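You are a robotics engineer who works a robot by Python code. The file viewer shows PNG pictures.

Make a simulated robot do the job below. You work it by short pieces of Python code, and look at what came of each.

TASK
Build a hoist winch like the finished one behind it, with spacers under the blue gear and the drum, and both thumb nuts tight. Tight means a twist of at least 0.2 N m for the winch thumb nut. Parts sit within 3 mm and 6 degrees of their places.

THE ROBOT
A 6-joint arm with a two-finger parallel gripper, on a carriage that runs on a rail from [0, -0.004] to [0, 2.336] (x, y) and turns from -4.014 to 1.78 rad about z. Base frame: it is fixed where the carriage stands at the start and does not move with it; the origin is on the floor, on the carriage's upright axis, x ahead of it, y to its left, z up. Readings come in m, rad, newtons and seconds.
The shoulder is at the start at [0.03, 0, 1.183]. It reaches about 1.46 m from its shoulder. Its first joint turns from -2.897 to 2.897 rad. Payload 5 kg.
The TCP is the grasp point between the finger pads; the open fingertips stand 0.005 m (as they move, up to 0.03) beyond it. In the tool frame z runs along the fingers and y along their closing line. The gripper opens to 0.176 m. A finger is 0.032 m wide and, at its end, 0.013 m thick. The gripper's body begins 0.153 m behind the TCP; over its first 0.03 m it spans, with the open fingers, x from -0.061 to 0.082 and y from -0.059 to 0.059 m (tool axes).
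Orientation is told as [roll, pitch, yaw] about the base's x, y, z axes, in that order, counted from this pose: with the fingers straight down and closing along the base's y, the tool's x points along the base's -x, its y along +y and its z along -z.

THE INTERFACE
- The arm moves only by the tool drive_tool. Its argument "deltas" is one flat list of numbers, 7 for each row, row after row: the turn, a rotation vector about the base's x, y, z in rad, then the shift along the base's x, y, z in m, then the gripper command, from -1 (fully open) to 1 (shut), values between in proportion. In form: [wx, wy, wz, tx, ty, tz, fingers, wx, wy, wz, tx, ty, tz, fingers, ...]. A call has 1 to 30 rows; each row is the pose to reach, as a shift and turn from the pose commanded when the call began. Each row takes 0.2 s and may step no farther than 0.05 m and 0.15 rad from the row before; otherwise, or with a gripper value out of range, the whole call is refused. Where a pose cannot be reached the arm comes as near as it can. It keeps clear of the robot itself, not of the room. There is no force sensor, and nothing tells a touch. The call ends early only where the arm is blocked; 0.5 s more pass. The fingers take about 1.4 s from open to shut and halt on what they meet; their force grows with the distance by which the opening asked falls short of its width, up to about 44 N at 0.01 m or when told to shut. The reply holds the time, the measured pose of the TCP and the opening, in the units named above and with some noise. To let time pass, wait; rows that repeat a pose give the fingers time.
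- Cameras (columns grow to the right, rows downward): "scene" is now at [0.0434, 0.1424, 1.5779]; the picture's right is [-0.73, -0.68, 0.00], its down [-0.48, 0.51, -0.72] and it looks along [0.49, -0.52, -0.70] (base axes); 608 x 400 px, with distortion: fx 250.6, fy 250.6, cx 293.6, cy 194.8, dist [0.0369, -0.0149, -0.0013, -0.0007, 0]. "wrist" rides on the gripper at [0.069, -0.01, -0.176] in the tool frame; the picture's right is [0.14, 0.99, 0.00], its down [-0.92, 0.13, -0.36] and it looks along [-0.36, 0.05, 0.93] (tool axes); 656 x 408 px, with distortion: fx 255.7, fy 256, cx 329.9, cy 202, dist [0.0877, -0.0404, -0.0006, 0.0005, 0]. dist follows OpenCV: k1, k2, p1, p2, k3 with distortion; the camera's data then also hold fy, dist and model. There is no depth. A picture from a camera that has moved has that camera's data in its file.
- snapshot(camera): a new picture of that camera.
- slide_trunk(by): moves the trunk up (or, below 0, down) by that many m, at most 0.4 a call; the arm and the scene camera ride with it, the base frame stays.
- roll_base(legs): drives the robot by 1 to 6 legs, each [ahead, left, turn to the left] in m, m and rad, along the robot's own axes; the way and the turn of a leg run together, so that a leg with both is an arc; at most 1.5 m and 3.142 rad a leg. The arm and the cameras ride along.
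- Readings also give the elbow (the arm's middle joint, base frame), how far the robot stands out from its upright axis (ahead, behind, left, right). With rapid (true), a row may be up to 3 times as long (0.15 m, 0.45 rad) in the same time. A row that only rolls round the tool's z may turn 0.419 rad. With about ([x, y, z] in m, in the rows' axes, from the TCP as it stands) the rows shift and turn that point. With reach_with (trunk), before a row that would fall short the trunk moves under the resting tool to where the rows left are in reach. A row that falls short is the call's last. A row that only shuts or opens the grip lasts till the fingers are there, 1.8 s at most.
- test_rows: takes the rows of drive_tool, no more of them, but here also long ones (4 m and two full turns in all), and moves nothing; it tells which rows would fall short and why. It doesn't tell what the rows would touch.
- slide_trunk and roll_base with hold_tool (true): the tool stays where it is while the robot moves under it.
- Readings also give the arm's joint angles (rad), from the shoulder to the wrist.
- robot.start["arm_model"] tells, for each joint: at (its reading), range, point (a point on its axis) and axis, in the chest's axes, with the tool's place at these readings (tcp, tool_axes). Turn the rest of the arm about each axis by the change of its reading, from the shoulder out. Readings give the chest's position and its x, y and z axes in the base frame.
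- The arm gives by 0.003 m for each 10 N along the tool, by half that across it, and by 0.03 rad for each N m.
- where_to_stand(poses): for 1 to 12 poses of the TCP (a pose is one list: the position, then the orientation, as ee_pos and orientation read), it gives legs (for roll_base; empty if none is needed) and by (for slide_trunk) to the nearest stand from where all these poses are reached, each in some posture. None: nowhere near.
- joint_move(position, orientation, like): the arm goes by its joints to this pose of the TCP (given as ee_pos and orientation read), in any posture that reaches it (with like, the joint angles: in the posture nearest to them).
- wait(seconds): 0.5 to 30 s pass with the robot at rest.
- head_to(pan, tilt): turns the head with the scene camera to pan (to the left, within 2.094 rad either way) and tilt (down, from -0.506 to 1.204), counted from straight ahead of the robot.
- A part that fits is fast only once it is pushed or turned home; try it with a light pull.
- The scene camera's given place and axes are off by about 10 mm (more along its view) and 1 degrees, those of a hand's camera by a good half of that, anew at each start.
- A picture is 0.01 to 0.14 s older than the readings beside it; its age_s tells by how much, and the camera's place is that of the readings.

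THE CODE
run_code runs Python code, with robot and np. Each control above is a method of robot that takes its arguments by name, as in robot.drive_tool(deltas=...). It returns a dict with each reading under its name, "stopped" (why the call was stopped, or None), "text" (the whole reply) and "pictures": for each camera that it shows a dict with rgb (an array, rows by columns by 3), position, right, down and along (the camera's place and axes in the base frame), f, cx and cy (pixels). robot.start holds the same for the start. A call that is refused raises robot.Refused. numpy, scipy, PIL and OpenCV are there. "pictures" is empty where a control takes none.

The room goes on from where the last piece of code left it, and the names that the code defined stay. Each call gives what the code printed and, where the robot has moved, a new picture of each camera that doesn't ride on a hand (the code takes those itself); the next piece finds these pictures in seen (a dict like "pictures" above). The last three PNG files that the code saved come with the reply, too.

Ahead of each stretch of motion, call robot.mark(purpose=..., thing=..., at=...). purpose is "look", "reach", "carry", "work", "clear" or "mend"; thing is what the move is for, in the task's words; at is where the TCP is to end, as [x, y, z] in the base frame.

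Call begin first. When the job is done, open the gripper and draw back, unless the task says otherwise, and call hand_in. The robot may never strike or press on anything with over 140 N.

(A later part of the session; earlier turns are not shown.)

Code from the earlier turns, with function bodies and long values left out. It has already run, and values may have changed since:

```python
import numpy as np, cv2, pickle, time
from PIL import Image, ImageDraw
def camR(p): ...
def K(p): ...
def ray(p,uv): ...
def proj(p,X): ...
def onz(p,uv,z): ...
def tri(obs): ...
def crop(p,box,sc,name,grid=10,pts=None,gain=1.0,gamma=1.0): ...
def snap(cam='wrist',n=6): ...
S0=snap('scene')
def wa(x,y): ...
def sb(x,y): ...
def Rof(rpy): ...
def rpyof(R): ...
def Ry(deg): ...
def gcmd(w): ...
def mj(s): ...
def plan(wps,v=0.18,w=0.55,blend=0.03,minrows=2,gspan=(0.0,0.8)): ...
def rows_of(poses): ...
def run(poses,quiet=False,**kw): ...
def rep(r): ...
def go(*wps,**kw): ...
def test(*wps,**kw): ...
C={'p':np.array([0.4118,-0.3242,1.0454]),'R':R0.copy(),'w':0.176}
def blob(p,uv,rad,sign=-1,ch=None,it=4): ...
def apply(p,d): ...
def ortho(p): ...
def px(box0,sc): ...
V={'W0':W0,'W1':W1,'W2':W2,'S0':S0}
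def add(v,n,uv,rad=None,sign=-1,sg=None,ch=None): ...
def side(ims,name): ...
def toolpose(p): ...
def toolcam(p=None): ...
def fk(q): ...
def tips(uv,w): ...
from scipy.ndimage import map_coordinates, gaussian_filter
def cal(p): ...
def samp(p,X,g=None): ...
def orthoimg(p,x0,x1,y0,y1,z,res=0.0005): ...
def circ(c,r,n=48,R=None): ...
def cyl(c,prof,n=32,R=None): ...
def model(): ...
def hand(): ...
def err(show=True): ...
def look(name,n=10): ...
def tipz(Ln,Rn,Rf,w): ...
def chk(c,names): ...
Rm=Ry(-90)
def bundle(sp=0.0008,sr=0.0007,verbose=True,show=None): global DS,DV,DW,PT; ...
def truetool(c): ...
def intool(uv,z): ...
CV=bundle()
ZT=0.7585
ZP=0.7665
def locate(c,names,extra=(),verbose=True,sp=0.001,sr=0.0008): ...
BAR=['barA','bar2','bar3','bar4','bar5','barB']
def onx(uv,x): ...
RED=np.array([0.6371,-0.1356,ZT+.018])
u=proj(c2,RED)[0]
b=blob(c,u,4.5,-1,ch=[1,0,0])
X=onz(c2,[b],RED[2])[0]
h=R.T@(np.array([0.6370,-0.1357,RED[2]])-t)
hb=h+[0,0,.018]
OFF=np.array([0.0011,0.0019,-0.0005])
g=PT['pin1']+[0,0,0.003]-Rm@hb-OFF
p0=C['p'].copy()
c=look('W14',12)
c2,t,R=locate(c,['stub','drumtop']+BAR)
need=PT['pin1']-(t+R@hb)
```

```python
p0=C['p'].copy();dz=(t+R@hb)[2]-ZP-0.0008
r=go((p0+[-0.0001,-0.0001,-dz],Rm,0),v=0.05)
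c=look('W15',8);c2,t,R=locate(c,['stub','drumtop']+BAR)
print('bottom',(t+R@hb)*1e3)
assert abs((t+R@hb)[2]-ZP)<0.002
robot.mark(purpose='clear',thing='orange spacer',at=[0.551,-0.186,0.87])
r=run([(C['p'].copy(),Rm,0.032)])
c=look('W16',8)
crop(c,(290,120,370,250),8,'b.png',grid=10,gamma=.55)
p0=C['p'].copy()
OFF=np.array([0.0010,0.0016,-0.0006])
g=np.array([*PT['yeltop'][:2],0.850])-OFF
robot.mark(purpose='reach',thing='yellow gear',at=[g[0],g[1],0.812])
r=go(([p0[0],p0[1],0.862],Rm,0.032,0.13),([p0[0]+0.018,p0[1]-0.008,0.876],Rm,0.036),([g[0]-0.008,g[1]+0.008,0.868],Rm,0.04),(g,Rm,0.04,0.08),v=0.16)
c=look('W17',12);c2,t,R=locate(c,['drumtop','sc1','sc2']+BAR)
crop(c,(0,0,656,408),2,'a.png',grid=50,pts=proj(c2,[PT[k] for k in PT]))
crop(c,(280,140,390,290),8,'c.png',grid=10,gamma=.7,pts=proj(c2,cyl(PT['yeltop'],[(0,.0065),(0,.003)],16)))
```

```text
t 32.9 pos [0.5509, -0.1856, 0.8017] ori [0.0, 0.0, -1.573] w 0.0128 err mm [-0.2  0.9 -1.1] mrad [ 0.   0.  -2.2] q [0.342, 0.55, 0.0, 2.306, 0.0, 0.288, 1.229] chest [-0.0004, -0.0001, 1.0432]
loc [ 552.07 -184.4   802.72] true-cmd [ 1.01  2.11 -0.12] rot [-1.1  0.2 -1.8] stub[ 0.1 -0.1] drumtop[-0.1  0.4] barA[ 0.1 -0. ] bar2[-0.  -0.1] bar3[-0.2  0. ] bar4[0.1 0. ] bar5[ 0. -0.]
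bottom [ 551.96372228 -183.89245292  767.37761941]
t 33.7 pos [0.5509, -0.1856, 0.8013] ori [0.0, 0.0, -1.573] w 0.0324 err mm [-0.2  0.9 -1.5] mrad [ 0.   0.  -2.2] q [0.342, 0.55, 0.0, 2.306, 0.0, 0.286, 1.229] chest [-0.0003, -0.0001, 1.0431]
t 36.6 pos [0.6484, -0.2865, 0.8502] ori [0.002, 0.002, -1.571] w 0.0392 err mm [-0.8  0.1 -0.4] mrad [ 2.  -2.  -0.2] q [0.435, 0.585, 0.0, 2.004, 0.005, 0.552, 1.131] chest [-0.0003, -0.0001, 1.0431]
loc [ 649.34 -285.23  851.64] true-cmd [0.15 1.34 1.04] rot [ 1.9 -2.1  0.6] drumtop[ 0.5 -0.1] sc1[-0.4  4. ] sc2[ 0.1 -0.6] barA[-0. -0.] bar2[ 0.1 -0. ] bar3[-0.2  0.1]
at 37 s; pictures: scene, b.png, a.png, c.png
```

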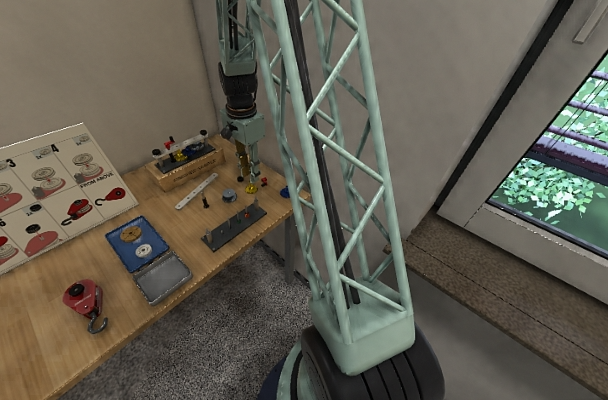

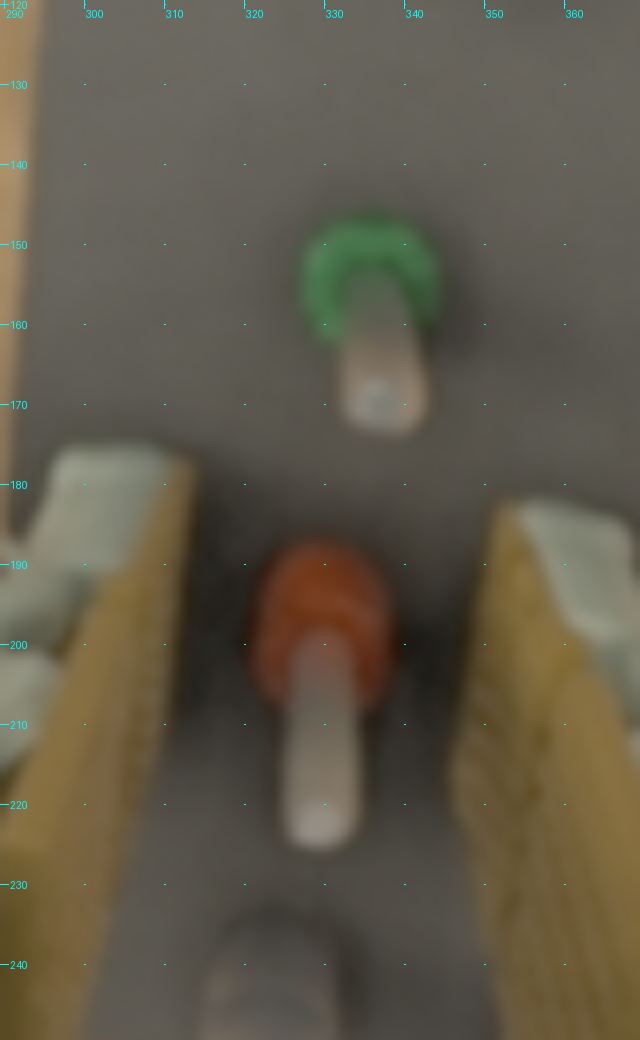

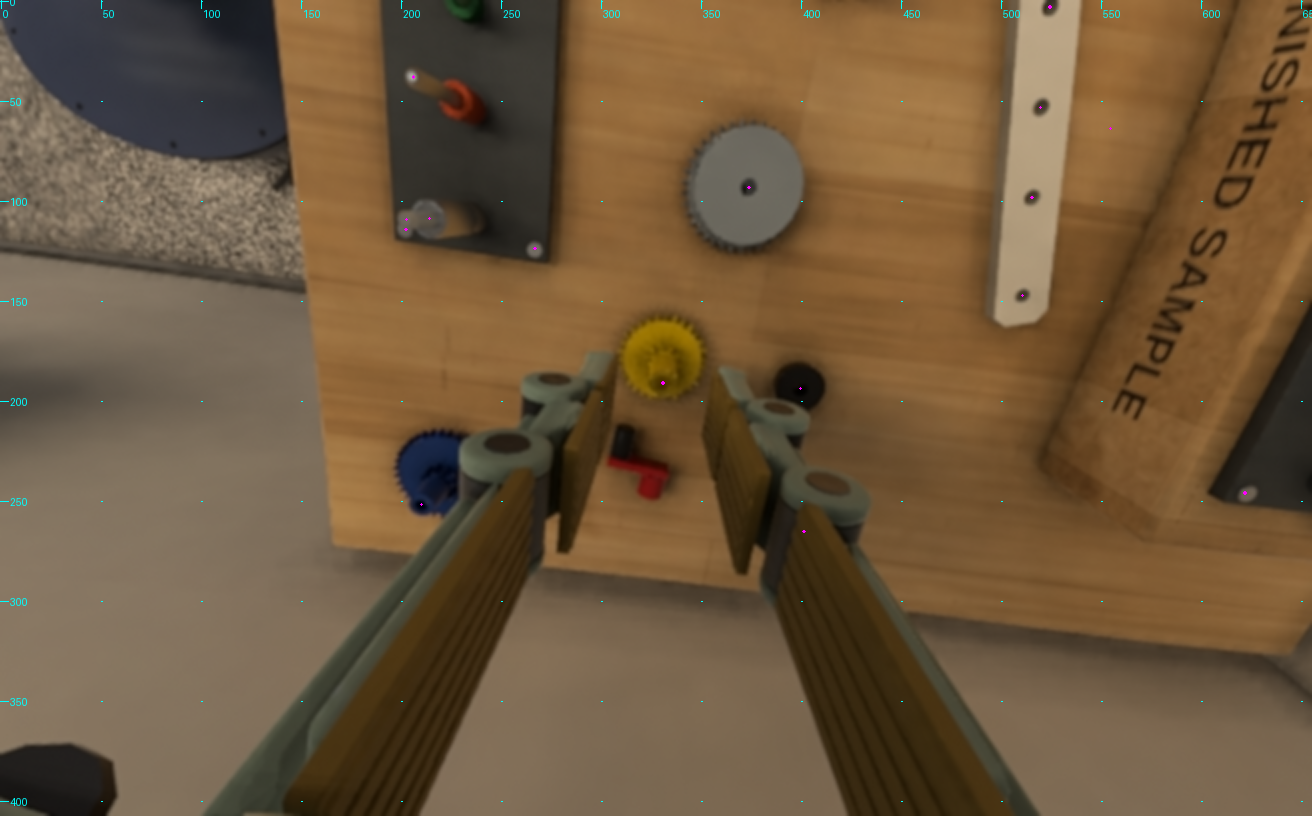

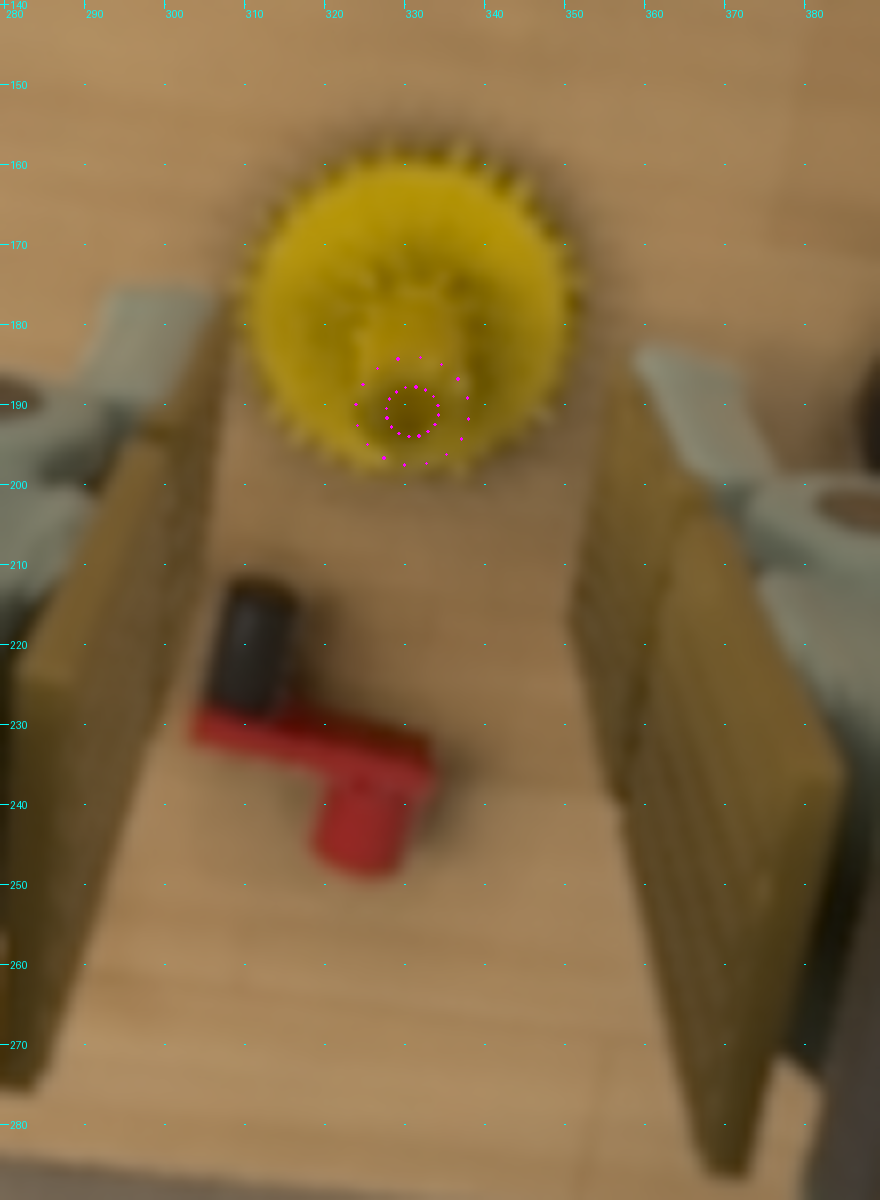

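```python
c17,t,R=locate(c,['drumtop','sc2','ssc1']+BAR)
def polar(c,ctr,rs,n=720,R=None,ch=None):
    a=np.linspace(0,2*np.pi,n,endpoint=False)
    P=np.array([np.c_[r*np.cos(a),r*np.sin(a),0*a] for r in rs]).reshape(-1,3)
    X=np.array(ctr)+(P if R is None else P@R.T)
    uv=proj(c,X)
    return np.stack([map_coordinates(c['rgb'][...,k],[uv[:,1],uv[:,0]],order=3,mode='nearest').reshape(len(rs),n) for k in range(3)],2)
def topview(c,ctr,half,res=0.00012,R=None,gamma=.7,pts=None):
    s=np.arange(-half,half,res);A,B=np.meshgrid(s,-s)
    P=np.c_[A.ravel(),B.ravel(),0*A.ravel()];X=np.array(ctr)+(P if R is None else P@R.T);uv=proj(c,X)
    im=np.stack([map_coordinates(c['rgb'][...,k],[uv[:,1],uv[:,0]],order=3,mode='nearest').reshape(A.shape) for k in range(3)],2)
    I=Image.fromarray((255*np.clip(im/255,0,1)**gamma).astype(np.uint8))
    if pts is not None:
        D=ImageDraw.Draw(I)
        for x,y in np.array(pts)[:,:2]:
            u=(x-ctr[0]+half)/res;v=(half-(y-ctr[1]))/res;D.ellipse([u-1.5,v-1.5,u+1.5,v+1.5],fill=(255,0,255))
    return I
def phase(c,ctr,r0,r1,N,ch,arc=(0,360),nh=None):
    im=polar(c,ctr,np.linspace(r0,r1,5))@np.array(ch,float);s=im.mean(0);a=np.arange(720)*.5
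    s=s-gaussian_filter(s,720/N/2,mode='wrap')
    m=((a-arc[0])%360)<=(arc[1]-arc[0]);out={}
    for n in (nh or [N]):
        z=(s*np.exp(1j*n*np.radians(a)))[m].mean();out[n]=(round(abs(z),2),round(np.degrees(np.angle(z))/n%(360/n),2))
    return out
Y=np.array([*PT['yeltop'][:2],ZT])
print(phase(c17,Y+[0,0,.008],.022,.024,30,[1,1,-2],nh=range(27,34)))
print(phase(c17,Y+[0,0,.017],.008,.0105,12,[1,1,0],nh=range(10,15),arc=(0,180)))
Dm=np.array([*PT['drumtop'][:2],ZT])
print(phase(c17,Dm+[0,0,.008],.0265,.0285,36,[-1,0,1],nh=range(33,40),arc=(100,300)))
Bl=np.array([*PT['bluetop'][:2],ZT])
print(phase(c17,Bl+[0,0,.008],.0265,.0285,36,[-1,0,1],nh=range(33,40),arc=(80,220)))
side([topview(c17,Y+[0,0,.008],.03),topview(c17,Dm+[0,0,.008],.032),topview(c17,Bl+[0,0,.008],.032)],'a.png')
```

```text
loc [ 649.71 -285.01  850.28] true-cmd [ 0.52  1.56 -0.32] rot [ 3.1 -2.6 -0.6] drumtop[0.  0.1] sc2[-0.7 -0.2] ssc1[-0.2 -0.2] barA[0.3 0.2] bar2[0.3 0. ] bar3[-0.  0.]
{27: (np.float64(0.1), np.float64(6.54)), 28: (np.float64(0.25), np.float64(5.97)), 29: (np.float64(0.89), np.float64(10.73)), 30: (np.float64(0.67), np.float64(8.88)), 31: (np.float64(1.17), np.float64(11.36)), 32: (np.float64(0.79), np.float64(2.51)), 33: (np.float64(0.43), np.float64(5.21))}
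{10: (np.float64(1.27), np.float64(0.52)), 11: (np.float64(3.02), np.float64(5.1)), 12: (np.float64(4.2), np.float64(11.37)), 13: (np.float64(3.45), np.float64(17.65)), 14: (np.float64(1.72), np.float64(24.45))}
{33: (np.float64(0.23), np.float64(10.46)), 34: (np.float64(0.31), np.float64(2.64)), 35: (np.float64(1.01), np.float64(6.13)), 36: (np.float64(1.61), np.float64(0.78)), 37: (np.float64(1.18), np.float64(5.58)), 38: (np.float64(0.34), np.float64(0.05)), 39: (np.float64(0.13), np.float64(2.04))}
{33: (np.float64(0.25), np.float64(9.38)), 34: (np.float64(0.36), np.float64(3.0)), 35: (np.float64(0.28), np.float64(7.67)), 36: (np.float64(0.12), np.float64(3.28)), 37: (np.float64(0.16), np.float64(9.58)), 38: (np.float64(0.14), np.float64(4.95)), 39: (np.float64(0.09), np.float64(1.79))}
at 37 s; pictures: a.png
```

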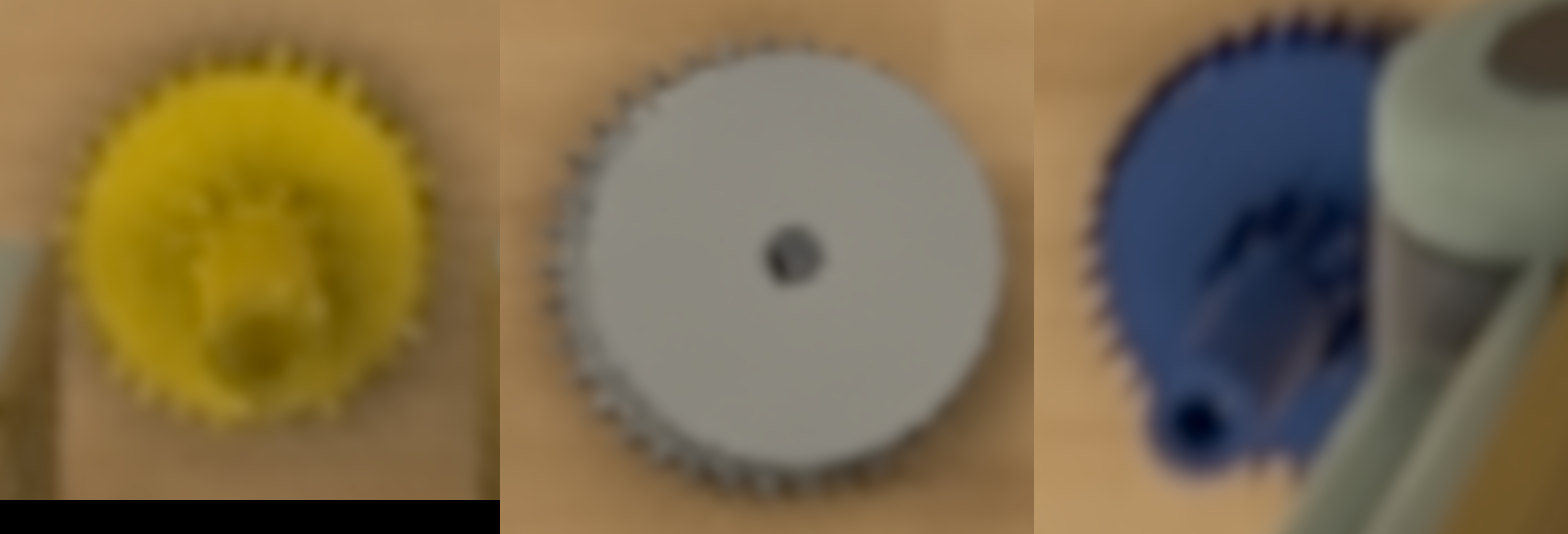

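```python
g=np.array([*PT['yeltop'][:2],0.8125])-[0.0007,0.0017,-0.0004]
r=go((g,Rm,0.032),v=0.07)
c=look('W18',10);c18,t,R=locate(c,['drumtop','sc2','ssc1']+BAR)
r=run([(C['p'].copy(),Rm,0.0)])
c=look('W19',10);c19,t,R=locate(c,['drumtop','sc2','ssc1']+BAR)
h=R.T@(np.array([*PT['yeltop'][:2],ZT+.046])-t);print(h*1e3);h[1]=-0.0001;hb=h+[0,0,.046]
def held_pts(h,prof,n=24): return proj(toolcam(),cyl(h,prof,n))
side([crop(c18,(290,150,370,240),9,None,grid=10,gamma=.7,pts=proj(c18,cyl(Y,[(.046,.0065),(.046,.0033),(.008,.024)],24))),crop(c19,(290,150,370,240),9,None,grid=10,gamma=.7,pts=held_pts(h,[(0,.0065),(0,.0033),(.038,.024)]))],'a.png')
OFF=np.array([0.0010,0.0017,-0.0005])
g=PT['pin3']+[0,0,0.003]-Rm@hb-OFF;print(g)
robot.mark(purpose='carry',thing='yellow gear',at=[g[0],g[1],0.821])
p0=C['p'].copy()
r=go(([p0[0],p0[1]+0.002,0.86],Rm,0),([0.632,-0.245,0.895],Rm,0),([0.61,-0.16,0.897],Rm,0),([g[0]+0.006,g[1]-0.002,0.895],Rm,0),([g[0],g[1],0.889],Rm,0),(g,Rm,0,0.04),v=0.16)
c=look('W20',16);c2,t,R=locate(c,['stub','drumtop','sc3','sc4']+BAR)
print('need',(PT['pin3']-(t+R@hb))*1e3)
crop(c,(290,150,370,240),12,'c.png',grid=5,gamma=.7,pts=np.vstack([held_pts(h,[(0,.0065),(0,.0033),(.038,.024),(.046,.024)])]))
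```

```text
t 38.5 pos [0.6495, -0.2861, 0.8126] ori [0.0, 0.004, -1.571] w 0.0328 err mm [ 0.   0.6 -0.3] mrad [ 4.  -0.  -0.2] q [0.435, 0.635, 0.0, 2.014, 0.007, 0.494, 1.127] chest [-0.0002, -0.0001, 1.0431]
loc [ 649.97 -285.4   813.34] true-cmd [0.48 1.26 0.44] rot [ 4.3  0.2 -0.2] drumtop[0.3 0.1] sc2[-0.3 -0.5] barA[ 0.2 -0.1] bar2[ 0. -0.] bar3[-0.2  0.2]
t 39.3 pos [0.6495, -0.286, 0.8126] ori [0.0, 0.004, -1.571] w 0.0127 err mm [ 0.   0.7 -0.3] mrad [ 4.  -0.  -0.2] q [0.435, 0.635, 0.0, 2.014, 0.007, 0.494, 1.127] chest [-0.0003, -0.0001, 1.0431]
loc [ 649.77 -285.31  813.28] true-cmd [0.28 1.35 0.38] rot [ 4.3 -0.2 -0.5] drumtop[0.2 0. ] sc2[-0.2 -0.3] barA[ 0.2 -0.1] bar2[0. 0.] bar3[-0.2  0.2]
[0.31231479 0.4144525  8.7807218 ]
[ 0.55092969 -0.11430821  0.87950148]
t 42.2 pos [0.5511, -0.115, 0.8769] ori [-0.001, 0.005, -1.571] w 0.0127 err mm [ 0.2 -0.7 -2.6] mrad [ 5.   1.  -0.2] q [0.218, 0.41, 0.0, 2.309, 0.01, 0.426, 1.342] chest [-0.0002, -0.0001, 1.0431]
loc [ 552.05 -112.53  877.43] true-cmd [ 1.13  1.78 -2.07] rot [4.  0.7 0.3] stub[ 0.1 -0.1] drumtop[0.  0.1] sc3[ 0.2 -0.1] sc4[-0.3 -0. ] barA[0.  0.1] bar2[-0. -0.] bar3[-0.1  0.1] bar4[-0.  0.] bar5[ 0. -0.] barB[-0.  -0.1]
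need [-0.0840797  -0.2960344  -1.43384429]
at 42 s; pictures: scene, a.png, c.png
```

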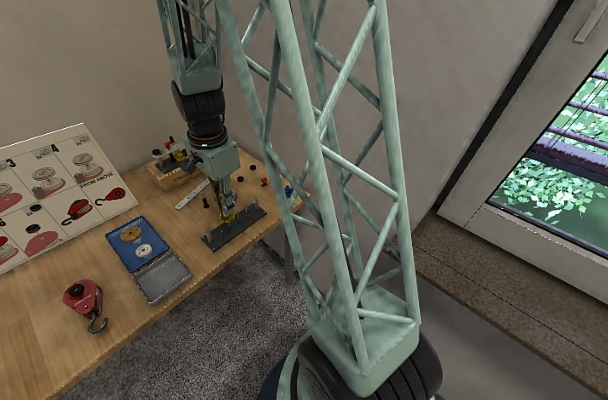

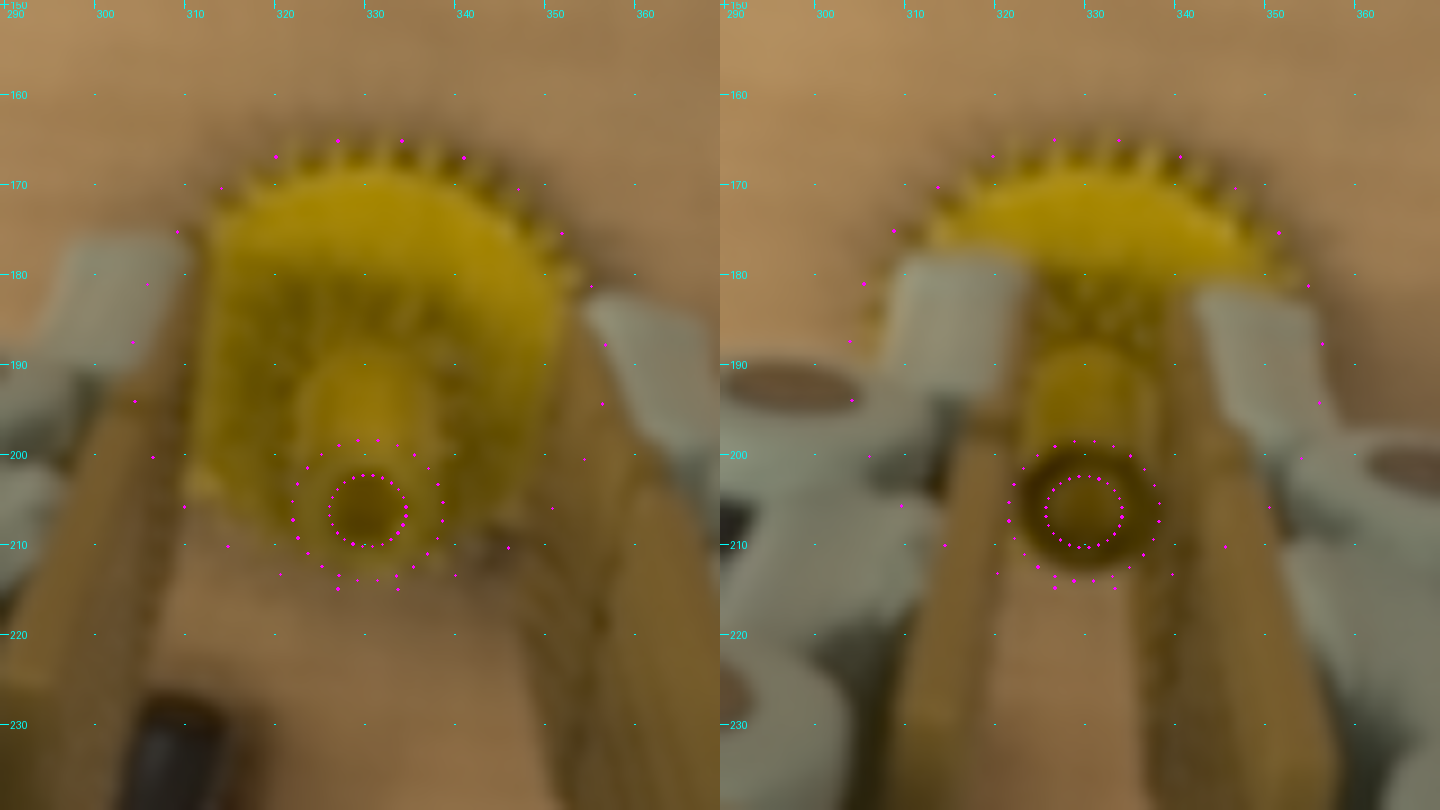

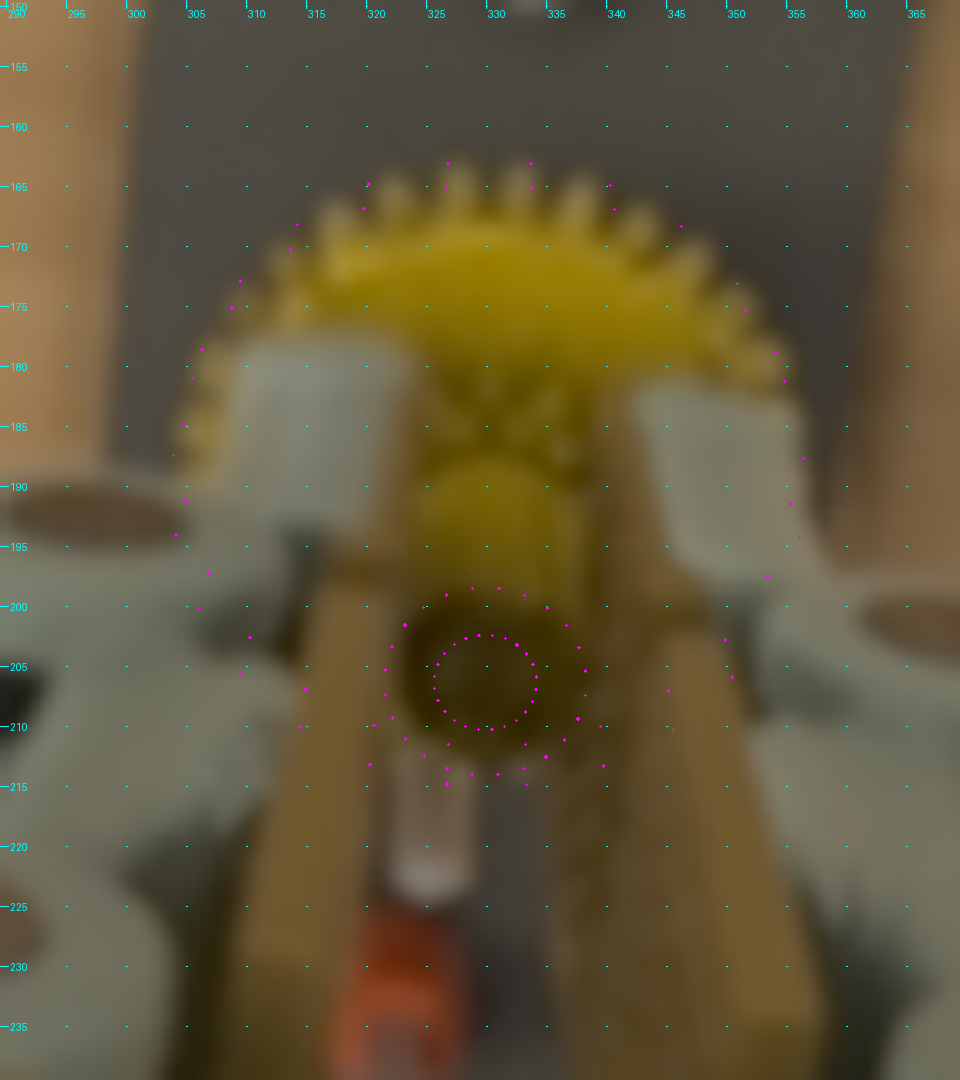

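```python
hb=h+[-0.0002,0,.046];ph_y=phase(c2,t+R@(hb-[0,0,.006]),.022,.024,30,[1,1,-1],arc=(40,140));print(ph_y)
p0=C['p'].copy()
r=go((p0+[-0.0001,-0.0002,-0.014],Rm,0,0.02))
c=look('W21',12);c2,t,R=locate(c,['stub','drumtop','sc3','sc4']+BAR)
need=PT['pin3']-(t+R@hb);print('need',need*1e3)
crop(c,(290,150,370,240),9,'c.png',grid=5,gamma=.7,pts=np.vstack([held_pts(h,[(0,.0065),(0,.0033),(.038,.024),(.046,.024)])]))
print(np.abs(V['W21']['rgb']-V['W20']['rgb'])[170:210,322:338].mean())
```

```text
{30: (np.float64(9.34), np.float64(8.0))}
t 43.7 pos [0.5512, -0.1137, 0.8641] ori [0.001, 0.002, -1.572] w 0.0127 err mm [ 0.4  0.8 -1.4] mrad [ 2.  -1.  -1.2] q [0.216, 0.431, 0.0, 2.318, 0.005, 0.394, 1.349] chest [-0.0002, -0.0001, 1.0431]
loc [ 551.82 -112.52  864.77] true-cmd [ 0.99  1.98 -0.73] rot [ 2.  -0.5  0.9] stub[ 0.2 -0.1] drumtop[-0.1  0.1] sc3[-0.1  0.1] sc4[-0.  -0.3] barA[ 0. -0.] bar2[0.1 0. ] bar3[-0.   0.1] bar4[ 0. -0.] bar5[-0.1  0. ] barB[-0.  0.]
need [8.06210307e-02 7.63581673e-03 1.12327522e+01]
1.8232856
at 44 s; pictures: scene, c.png
```

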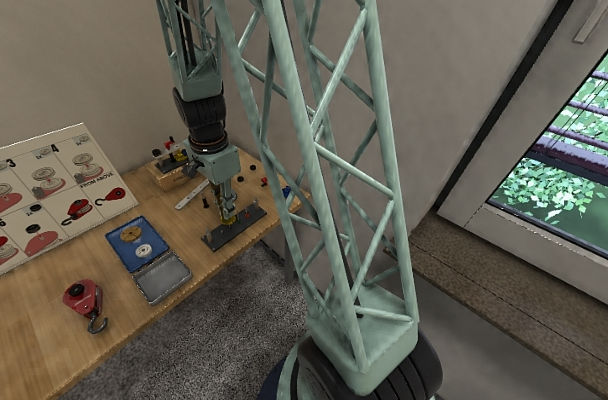

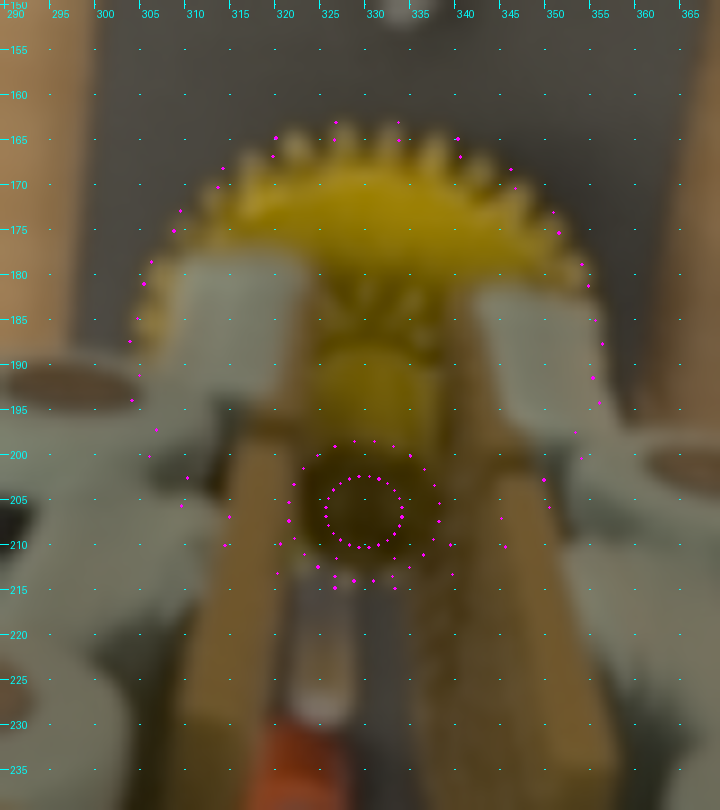

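```python
p0=C['p'].copy();dz=(t+R@hb)[2]-ZP-0.0007
r=go((p0+[0.0,0.0,-dz],Rm,0),v=0.05)
c=look('W22',8);c2,t,R=locate(c,['stub','drumtop','sc3','sc4']+BAR)
print('bottom',(t+R@hb)*1e3)
assert abs((t+R@hb)[2]-ZP)<0.002
robot.mark(purpose='clear',thing='yellow gear',at=[0.551,-0.114,0.87])
r=run([(C['p'].copy(),Rm,0.04)])
c=look('W23',24);c23,t,R=locate(c,['stub','drumtop','sc3','sc4']+BAR)
Y=np.array([*PT['pin3'][:2],ZP])
print(phase(c23,Y+[0,0,.006],.022,.024,30,[1,1,-1],arc=(50,130)))
for z in (.012,.014,.016,.018): print(z,phase(c23,Y+[0,0,z],.008,.0105,12,[1,1,0],arc=(20,160)))
side([crop(c23,(290,150,370,240),9,None,grid=10,gamma=.7),topview(c23,Y+[0,0,.016],.028,res=.00007)],'a.png')
crop(CV['W0'],(240,0,340,408),3,'b.png',grid=20)
crop(c17,(0,100,220,200),6,'c.png',grid=20)
```

```text
t 45.4 pos [0.5504, -0.115, 0.8219] ori [0.001, 0.002, -1.572] w 0.0127 err mm [-0.4 -0.5 -0.8] mrad [ 2.  -1.  -1.2] q [0.218, 0.503, 0.0, 2.34, 0.007, 0.3, 1.346] chest [-0.0002, -0.0001, 1.0431]
loc [ 551.74 -113.11  821.9 ] true-cmd [ 0.91  1.4  -0.81] rot [ 2.1 -0.   0.7] stub[-0.1 -0.1] drumtop[0.  0.2] sc3[0.  0.1] sc4[ 0.2 -0.2] barA[0.1 0. ] bar2[-0. -0.] bar3[-0.2  0.1] bar4[ 0. -0.] bar5[-0.1 -0. ] barB[-0.  0.]
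bottom [ 551.63917678 -112.87813232  767.12318451]
t 46.2 pos [0.5503, -0.1149, 0.8219] ori [0.001, 0.002, -1.57] w 0.0398 err mm [-0.5 -0.4 -0.8] mrad [ 2.  -1.   0.8] q [0.218, 0.503, 0.0, 2.34, 0.007, 0.298, 1.346] chest [-0.0003, -0.0001, 1.0431]
loc [ 551.6  -112.98  821.89] true-cmd [ 0.77  1.53 -0.83] rot [ 1.9 -0.5  0.7] stub[ 0.1 -0.2] drumtop[-0.6  0.6] sc3[-0.   0.2] sc4[ 0.3 -0.2] barA[0.1 0. ] bar2[ 0.  -0.1] bar3[-0.1  0.1] bar4[-0. -0.] bar5[-0. -0.] barB[-0. -0.]
{30: (np.float64(9.92), np.float64(9.21))}
0.012 {12: (np.float64(3.08), np.float64(9.99))}
0.014 {12: (np.float64(2.87), np.float64(9.3))}
0.016 {12: (np.float64(2.27), np.float64(8.92))}
0.018 {12: (np.float64(1.31), np.float64(9.75))}
at 46 s; pictures: scene, a.png, b.png, c.png
```

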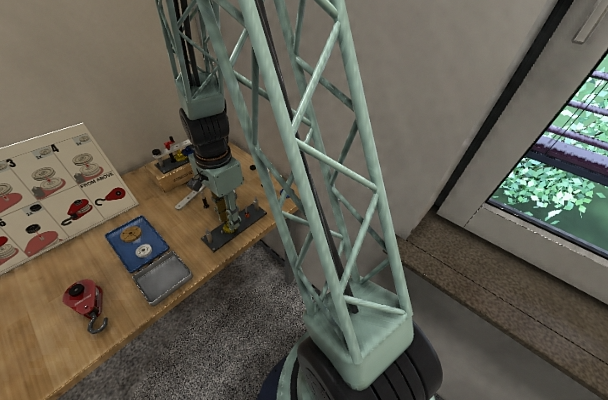

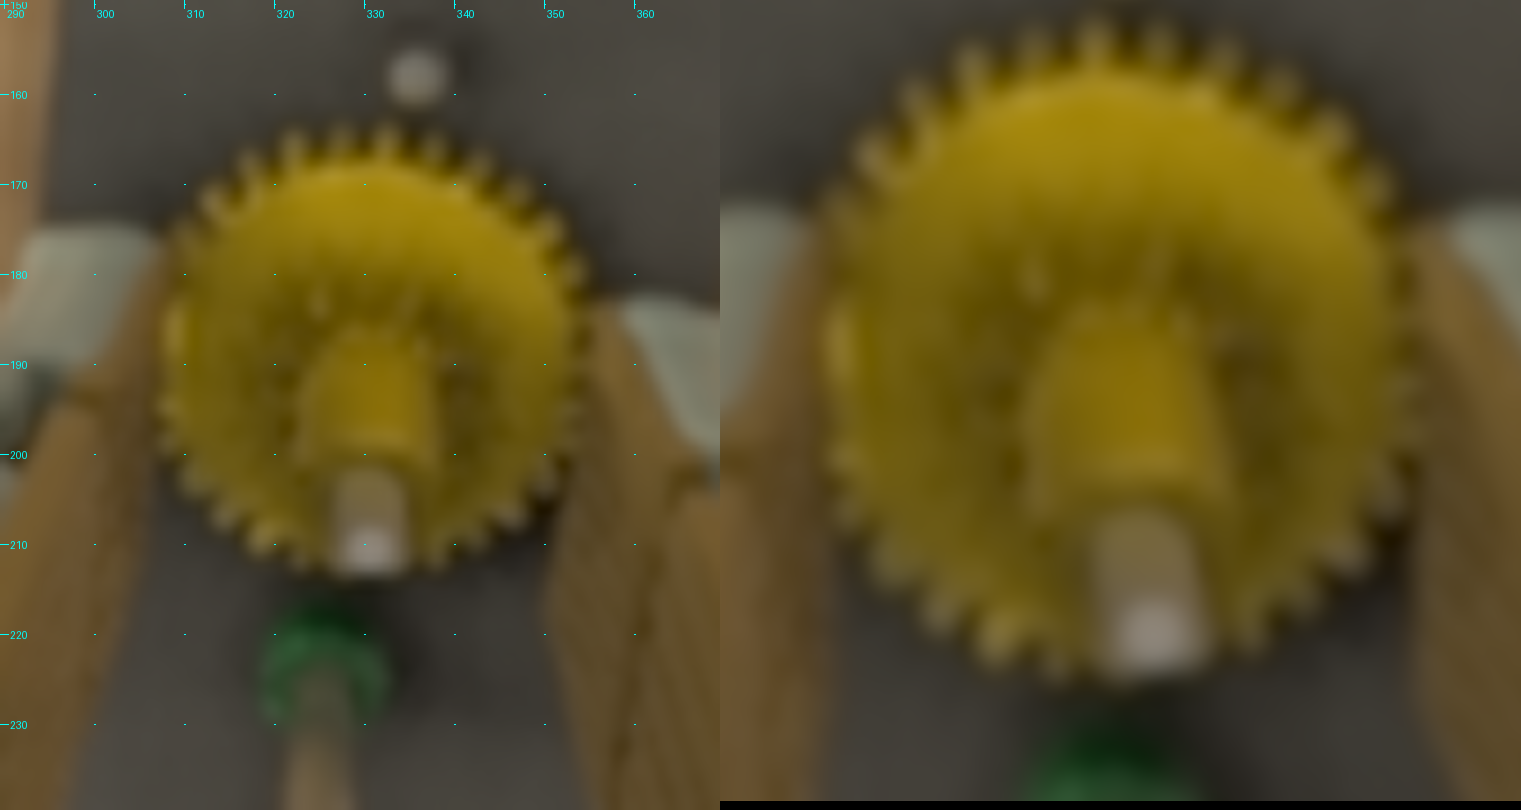

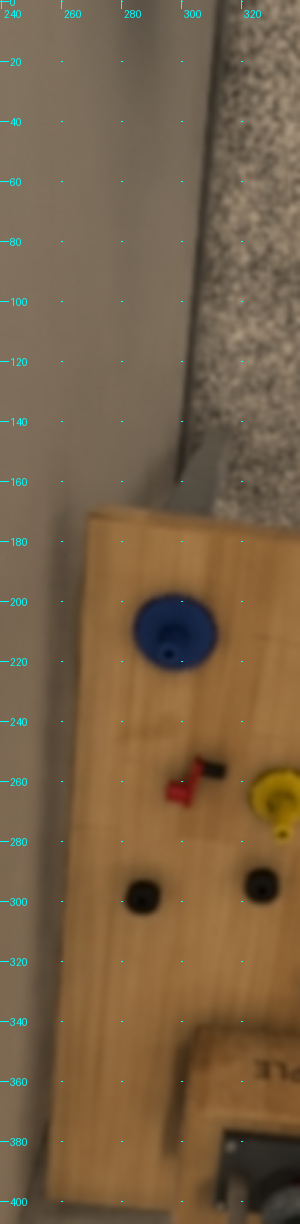

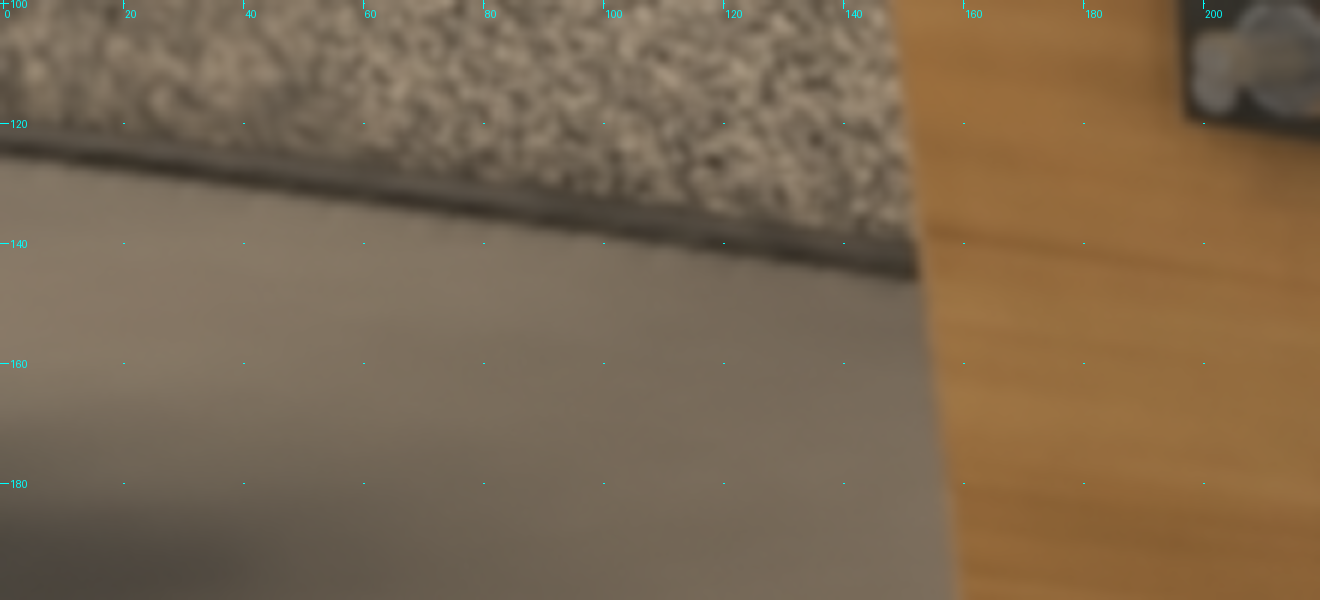

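```python
PHY=9.3
def edge_v(c,u,v0,v1,sign):
    g=c['rgb'][v0:v1,u-2:u+3].mean((1,2));d=np.gradient(g)*sign;i=np.argmax(d);w=d[max(i-1,0):i+2].clip(0);return (u,v0+(w*np.arange(max(i-1,0),i+2)[:len(w)]).sum()/w.sum())
def edge_u(c,v,u0,u1,sign):
    g=c['rgb'][v-2:v+3,u0:u1].mean((0,2));d=np.gradient(g)*sign;i=np.argmax(d);w=d[max(i-1,0):i+2].clip(0);return (u0+(w*np.arange(max(i-1,0),i+2)[:len(w)]).sum()/w.sum(),v)
L=[(c17,edge_v(c17,80,134,145,1)),(c17,edge_v(c17,140,142,152,1)),(CV['W0'],edge_u(CV['W0'],40,300,310,-1)),(CV['W0'],edge_u(CV['W0'],120,295,304,-1)),(CV['W3'],edge_v(CV['W3'],150,216,228,1)),(CV['W5'],edge_v(CV['W5'],200,185,195,1))]
for z in (0.04,0.06,0.08,0.10,0.12): print(z,[tuple(onz(cc,[uv],z)[0][:2].round(3)) for cc,uv in L])
print('table edge',onz(c17,[(200,275.5),(330,288),(500,310),(640,327)],ZT).round(4))
# the hand seen from the scene camera at the start, beside the wall
cs=apply(S0,DS)
pts=np.vstack([cyl([0.4116,-0.3231,1.0444],[(z,r)],24) for z,r in ((0.26,0.06),(0.333,0.06),(0.40,0.06))])
crop(cs,(250,0,370,220),5,'a.png',grid=20,gamma=.7,pts=proj(cs,pts))
s2=cal_s=apply(ortho(snap('scene',8)),DS)
pts=np.vstack([cyl(t,[(z,r)],24) for z,r in ((0.153,0.06),(0.26,0.06),(0.333,0.06),(0.40,0.06))])
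crop(s2,(150,0,290,250),5,'b.png',grid=20,gamma=.7,pts=proj(s2,pts))
print(C['r']['stands out'],C['r']['text'])
for k in ('W1','W2','W3','W17'): print(k,V[k]['r']['ee_pos'],V[k]['r']['stands out'],V[k]['r']['grip_width'])
```

```text
0.04 [(np.float64(-0.241), np.float64(-0.451)), (np.float64(-0.035), np.float64(-0.453)), (np.float64(0.128), np.float64(-0.451)), (np.float64(0.422), np.float64(-0.453)), (np.float64(-0.061), np.float64(-0.461)), (np.float64(0.064), np.float64(-0.458))]
0.06 [(np.float64(-0.223), np.float64(-0.446)), (np.float64(-0.022), np.float64(-0.448)), (np.float64(0.132), np.float64(-0.449)), (np.float64(0.421), np.float64(-0.451)), (np.float64(-0.047), np.float64(-0.45)), (np.float64(0.074), np.float64(-0.45))]
0.08 [(np.float64(-0.205), np.float64(-0.441)), (np.float64(-0.008), np.float64(-0.443)), (np.float64(0.135), np.float64(-0.447)), (np.float64(0.419), np.float64(-0.449)), (np.float64(-0.033), np.float64(-0.438)), (np.float64(0.083), np.float64(-0.442))]
0.1 [(np.float64(-0.187), np.float64(-0.437)), (np.float64(0.006), np.float64(-0.438)), (np.float64(0.139), np.float64(-0.445)), (np.float64(0.418), np.float64(-0.447)), (np.float64(-0.02), np.float64(-0.427)), (np.float64(0.093), np.float64(-0.435))]
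0.12 [(np.float64(-0.169), np.float64(-0.432)), (np.float64(0.019), np.float64(-0.433)), (np.float64(0.142), np.float64(-0.443)), (np.float64(0.416), np.float64(-0.445)), (np.float64(-0.006), np.float64(-0.416)), (np.float64(0.103), np.float64(-0.427))]
table edge [[ 0.5088 -0.4284  0.7585]
 [ 0.6687 -0.4272  0.7585]
 [ 0.8863 -0.4282  0.7585]
 [ 1.0763 -0.4305  0.7585]]
[0.613, 0.247, 2.566, 0.247] time: 46.2
ee_pos: [0.5503, -0.1149, 0.8219]
orientation: [0.001, 0.002, -1.57]
grip_width: 0.0398
joint angles: [0.218, 0.503, 0.0, 2.34, 0.007, 0.298, 1.346]
elbow: [0.3727, -0.0754, 1.5922]
joints allow a turn about the tool's z of: [1.571, -4.363]
trunk travel left (down, up): [-0.01, 0.34]
robot x, y, heading: [0.0001, 0.0035, 0.001]
stands out: [0.613, 0.247, 2.566, 0.247]
chest position: [-0.0003, -0.0001, 1.0431]
chest axes: [[1.0, 0.0, 0.0], [0.0, 1.0, 0.0], [0.0, 0.0, 1.0]]
head pan, tilt: [-0.819, 0.77]
W1 [0.7852, -0.2022, 0.8836] [0.854, 0.247, 2.566, 0.322] 0.1759
W2 [0.605, -0.0059, 0.8844] [0.699, 0.247, 2.566, 0.247] 0.1257
W3 [0.6022, 0.0018, 0.8138] [0.661, 0.247, 2.566, 0.247] 0.0355
W17 [0.6484, -0.2865, 0.8502] [0.719, 0.247, 2.566, 0.352] 0.0392
at 46 s; pictures: a.png, b.png
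```

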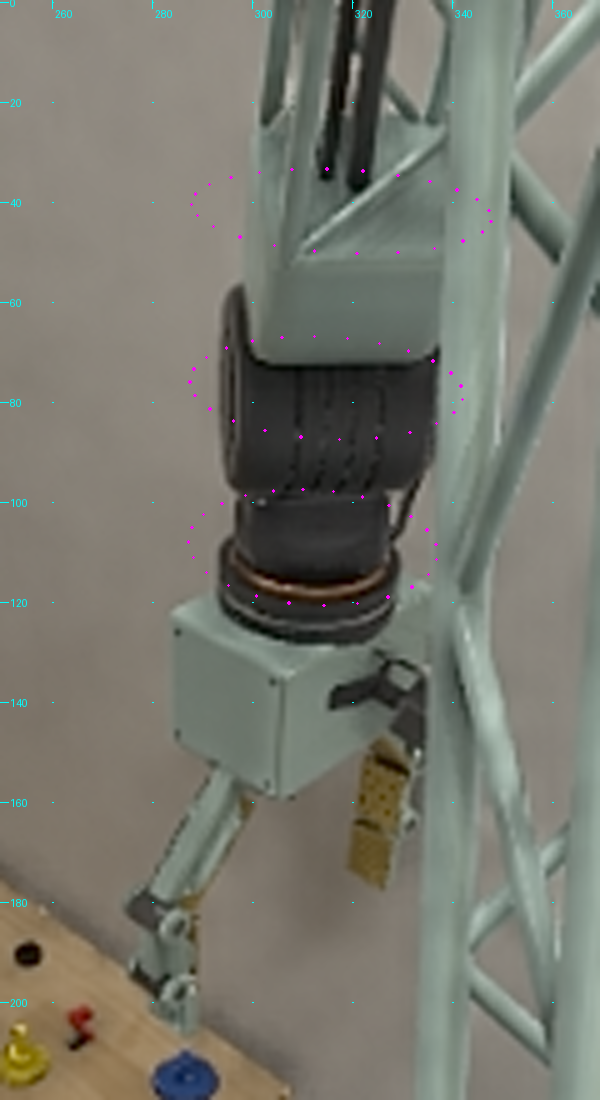

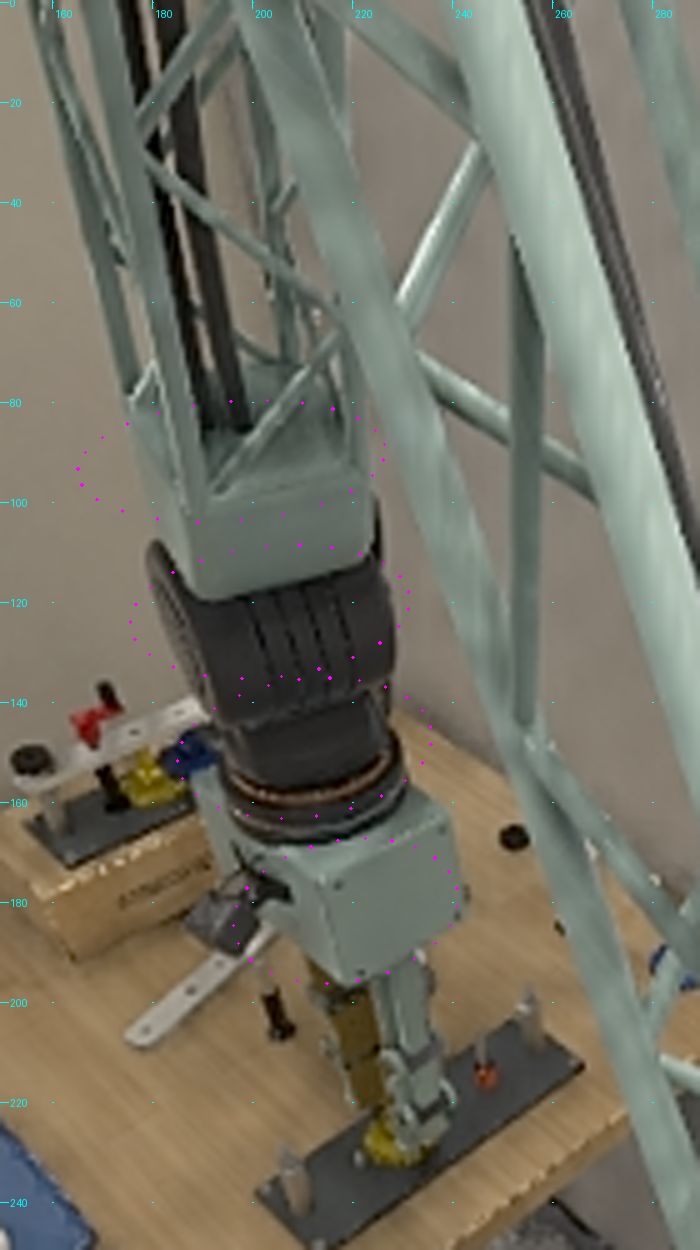

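```python
p0=C['p'].copy()
OFF=np.array([0.0008,0.0015,-0.0005])
g=np.array([*PT['bluetop'][:2],0.842])-OFF+[0,0.001,0]
robot.mark(purpose='reach',thing='blue gear',at=[g[0],g[1],0.808])
r=go(([p0[0],p0[1],0.866],Rm,0.04,0.13),([p0[0]-0.002,p0[1]-0.02,0.878],Rm,0.04),([g[0]+0.002,-0.30,0.876],Rm,0.04),([g[0],g[1]+0.01,0.856],Rm,0.04,0.12),(g,Rm,0.04,0.06),v=0.18)
print(r['stands out'])
c=look('W24',16);c2,t,R=locate(c,['sc1','sc2','barA','ssc1'])
crop(c,(0,0,656,408),2,'a.png',grid=50,pts=proj(c2,[PT[k] for k in PT]))
crop(c,(290,140,370,230),10,'b.png',grid=10,gamma=.6,pts=proj(c2,cyl(PT['bluetop'],[(0,.0065),(0,.003),(-.029,.0285)],24)))
crop(c,(420,120,560,230),8,'c.png',grid=10,gamma=.7)
```

```text
t 49.5 pos [0.5369, -0.3712, 0.8428] ori [0.001, 0.002, -1.57] w 0.0398 err mm [ 0.7 -1.   0.3] mrad [ 2.  -1.   0.8] q [0.632, 0.548, 0.0, 2.128, 0.005, 0.468, 0.934] chest [-0.0004, 0.0, 1.0432]
[0.609, 0.247, 2.566, 0.44]
loc [ 537.34 -367.4   839.1 ] true-cmd [ 1.13  2.83 -3.4 ] rot [ 2.6 -0.8  2.7] sc1[0.1 0.1] sc2[-0.1 -0.1]
at 49 s; pictures: scene, a.png, b.png, c.png
```

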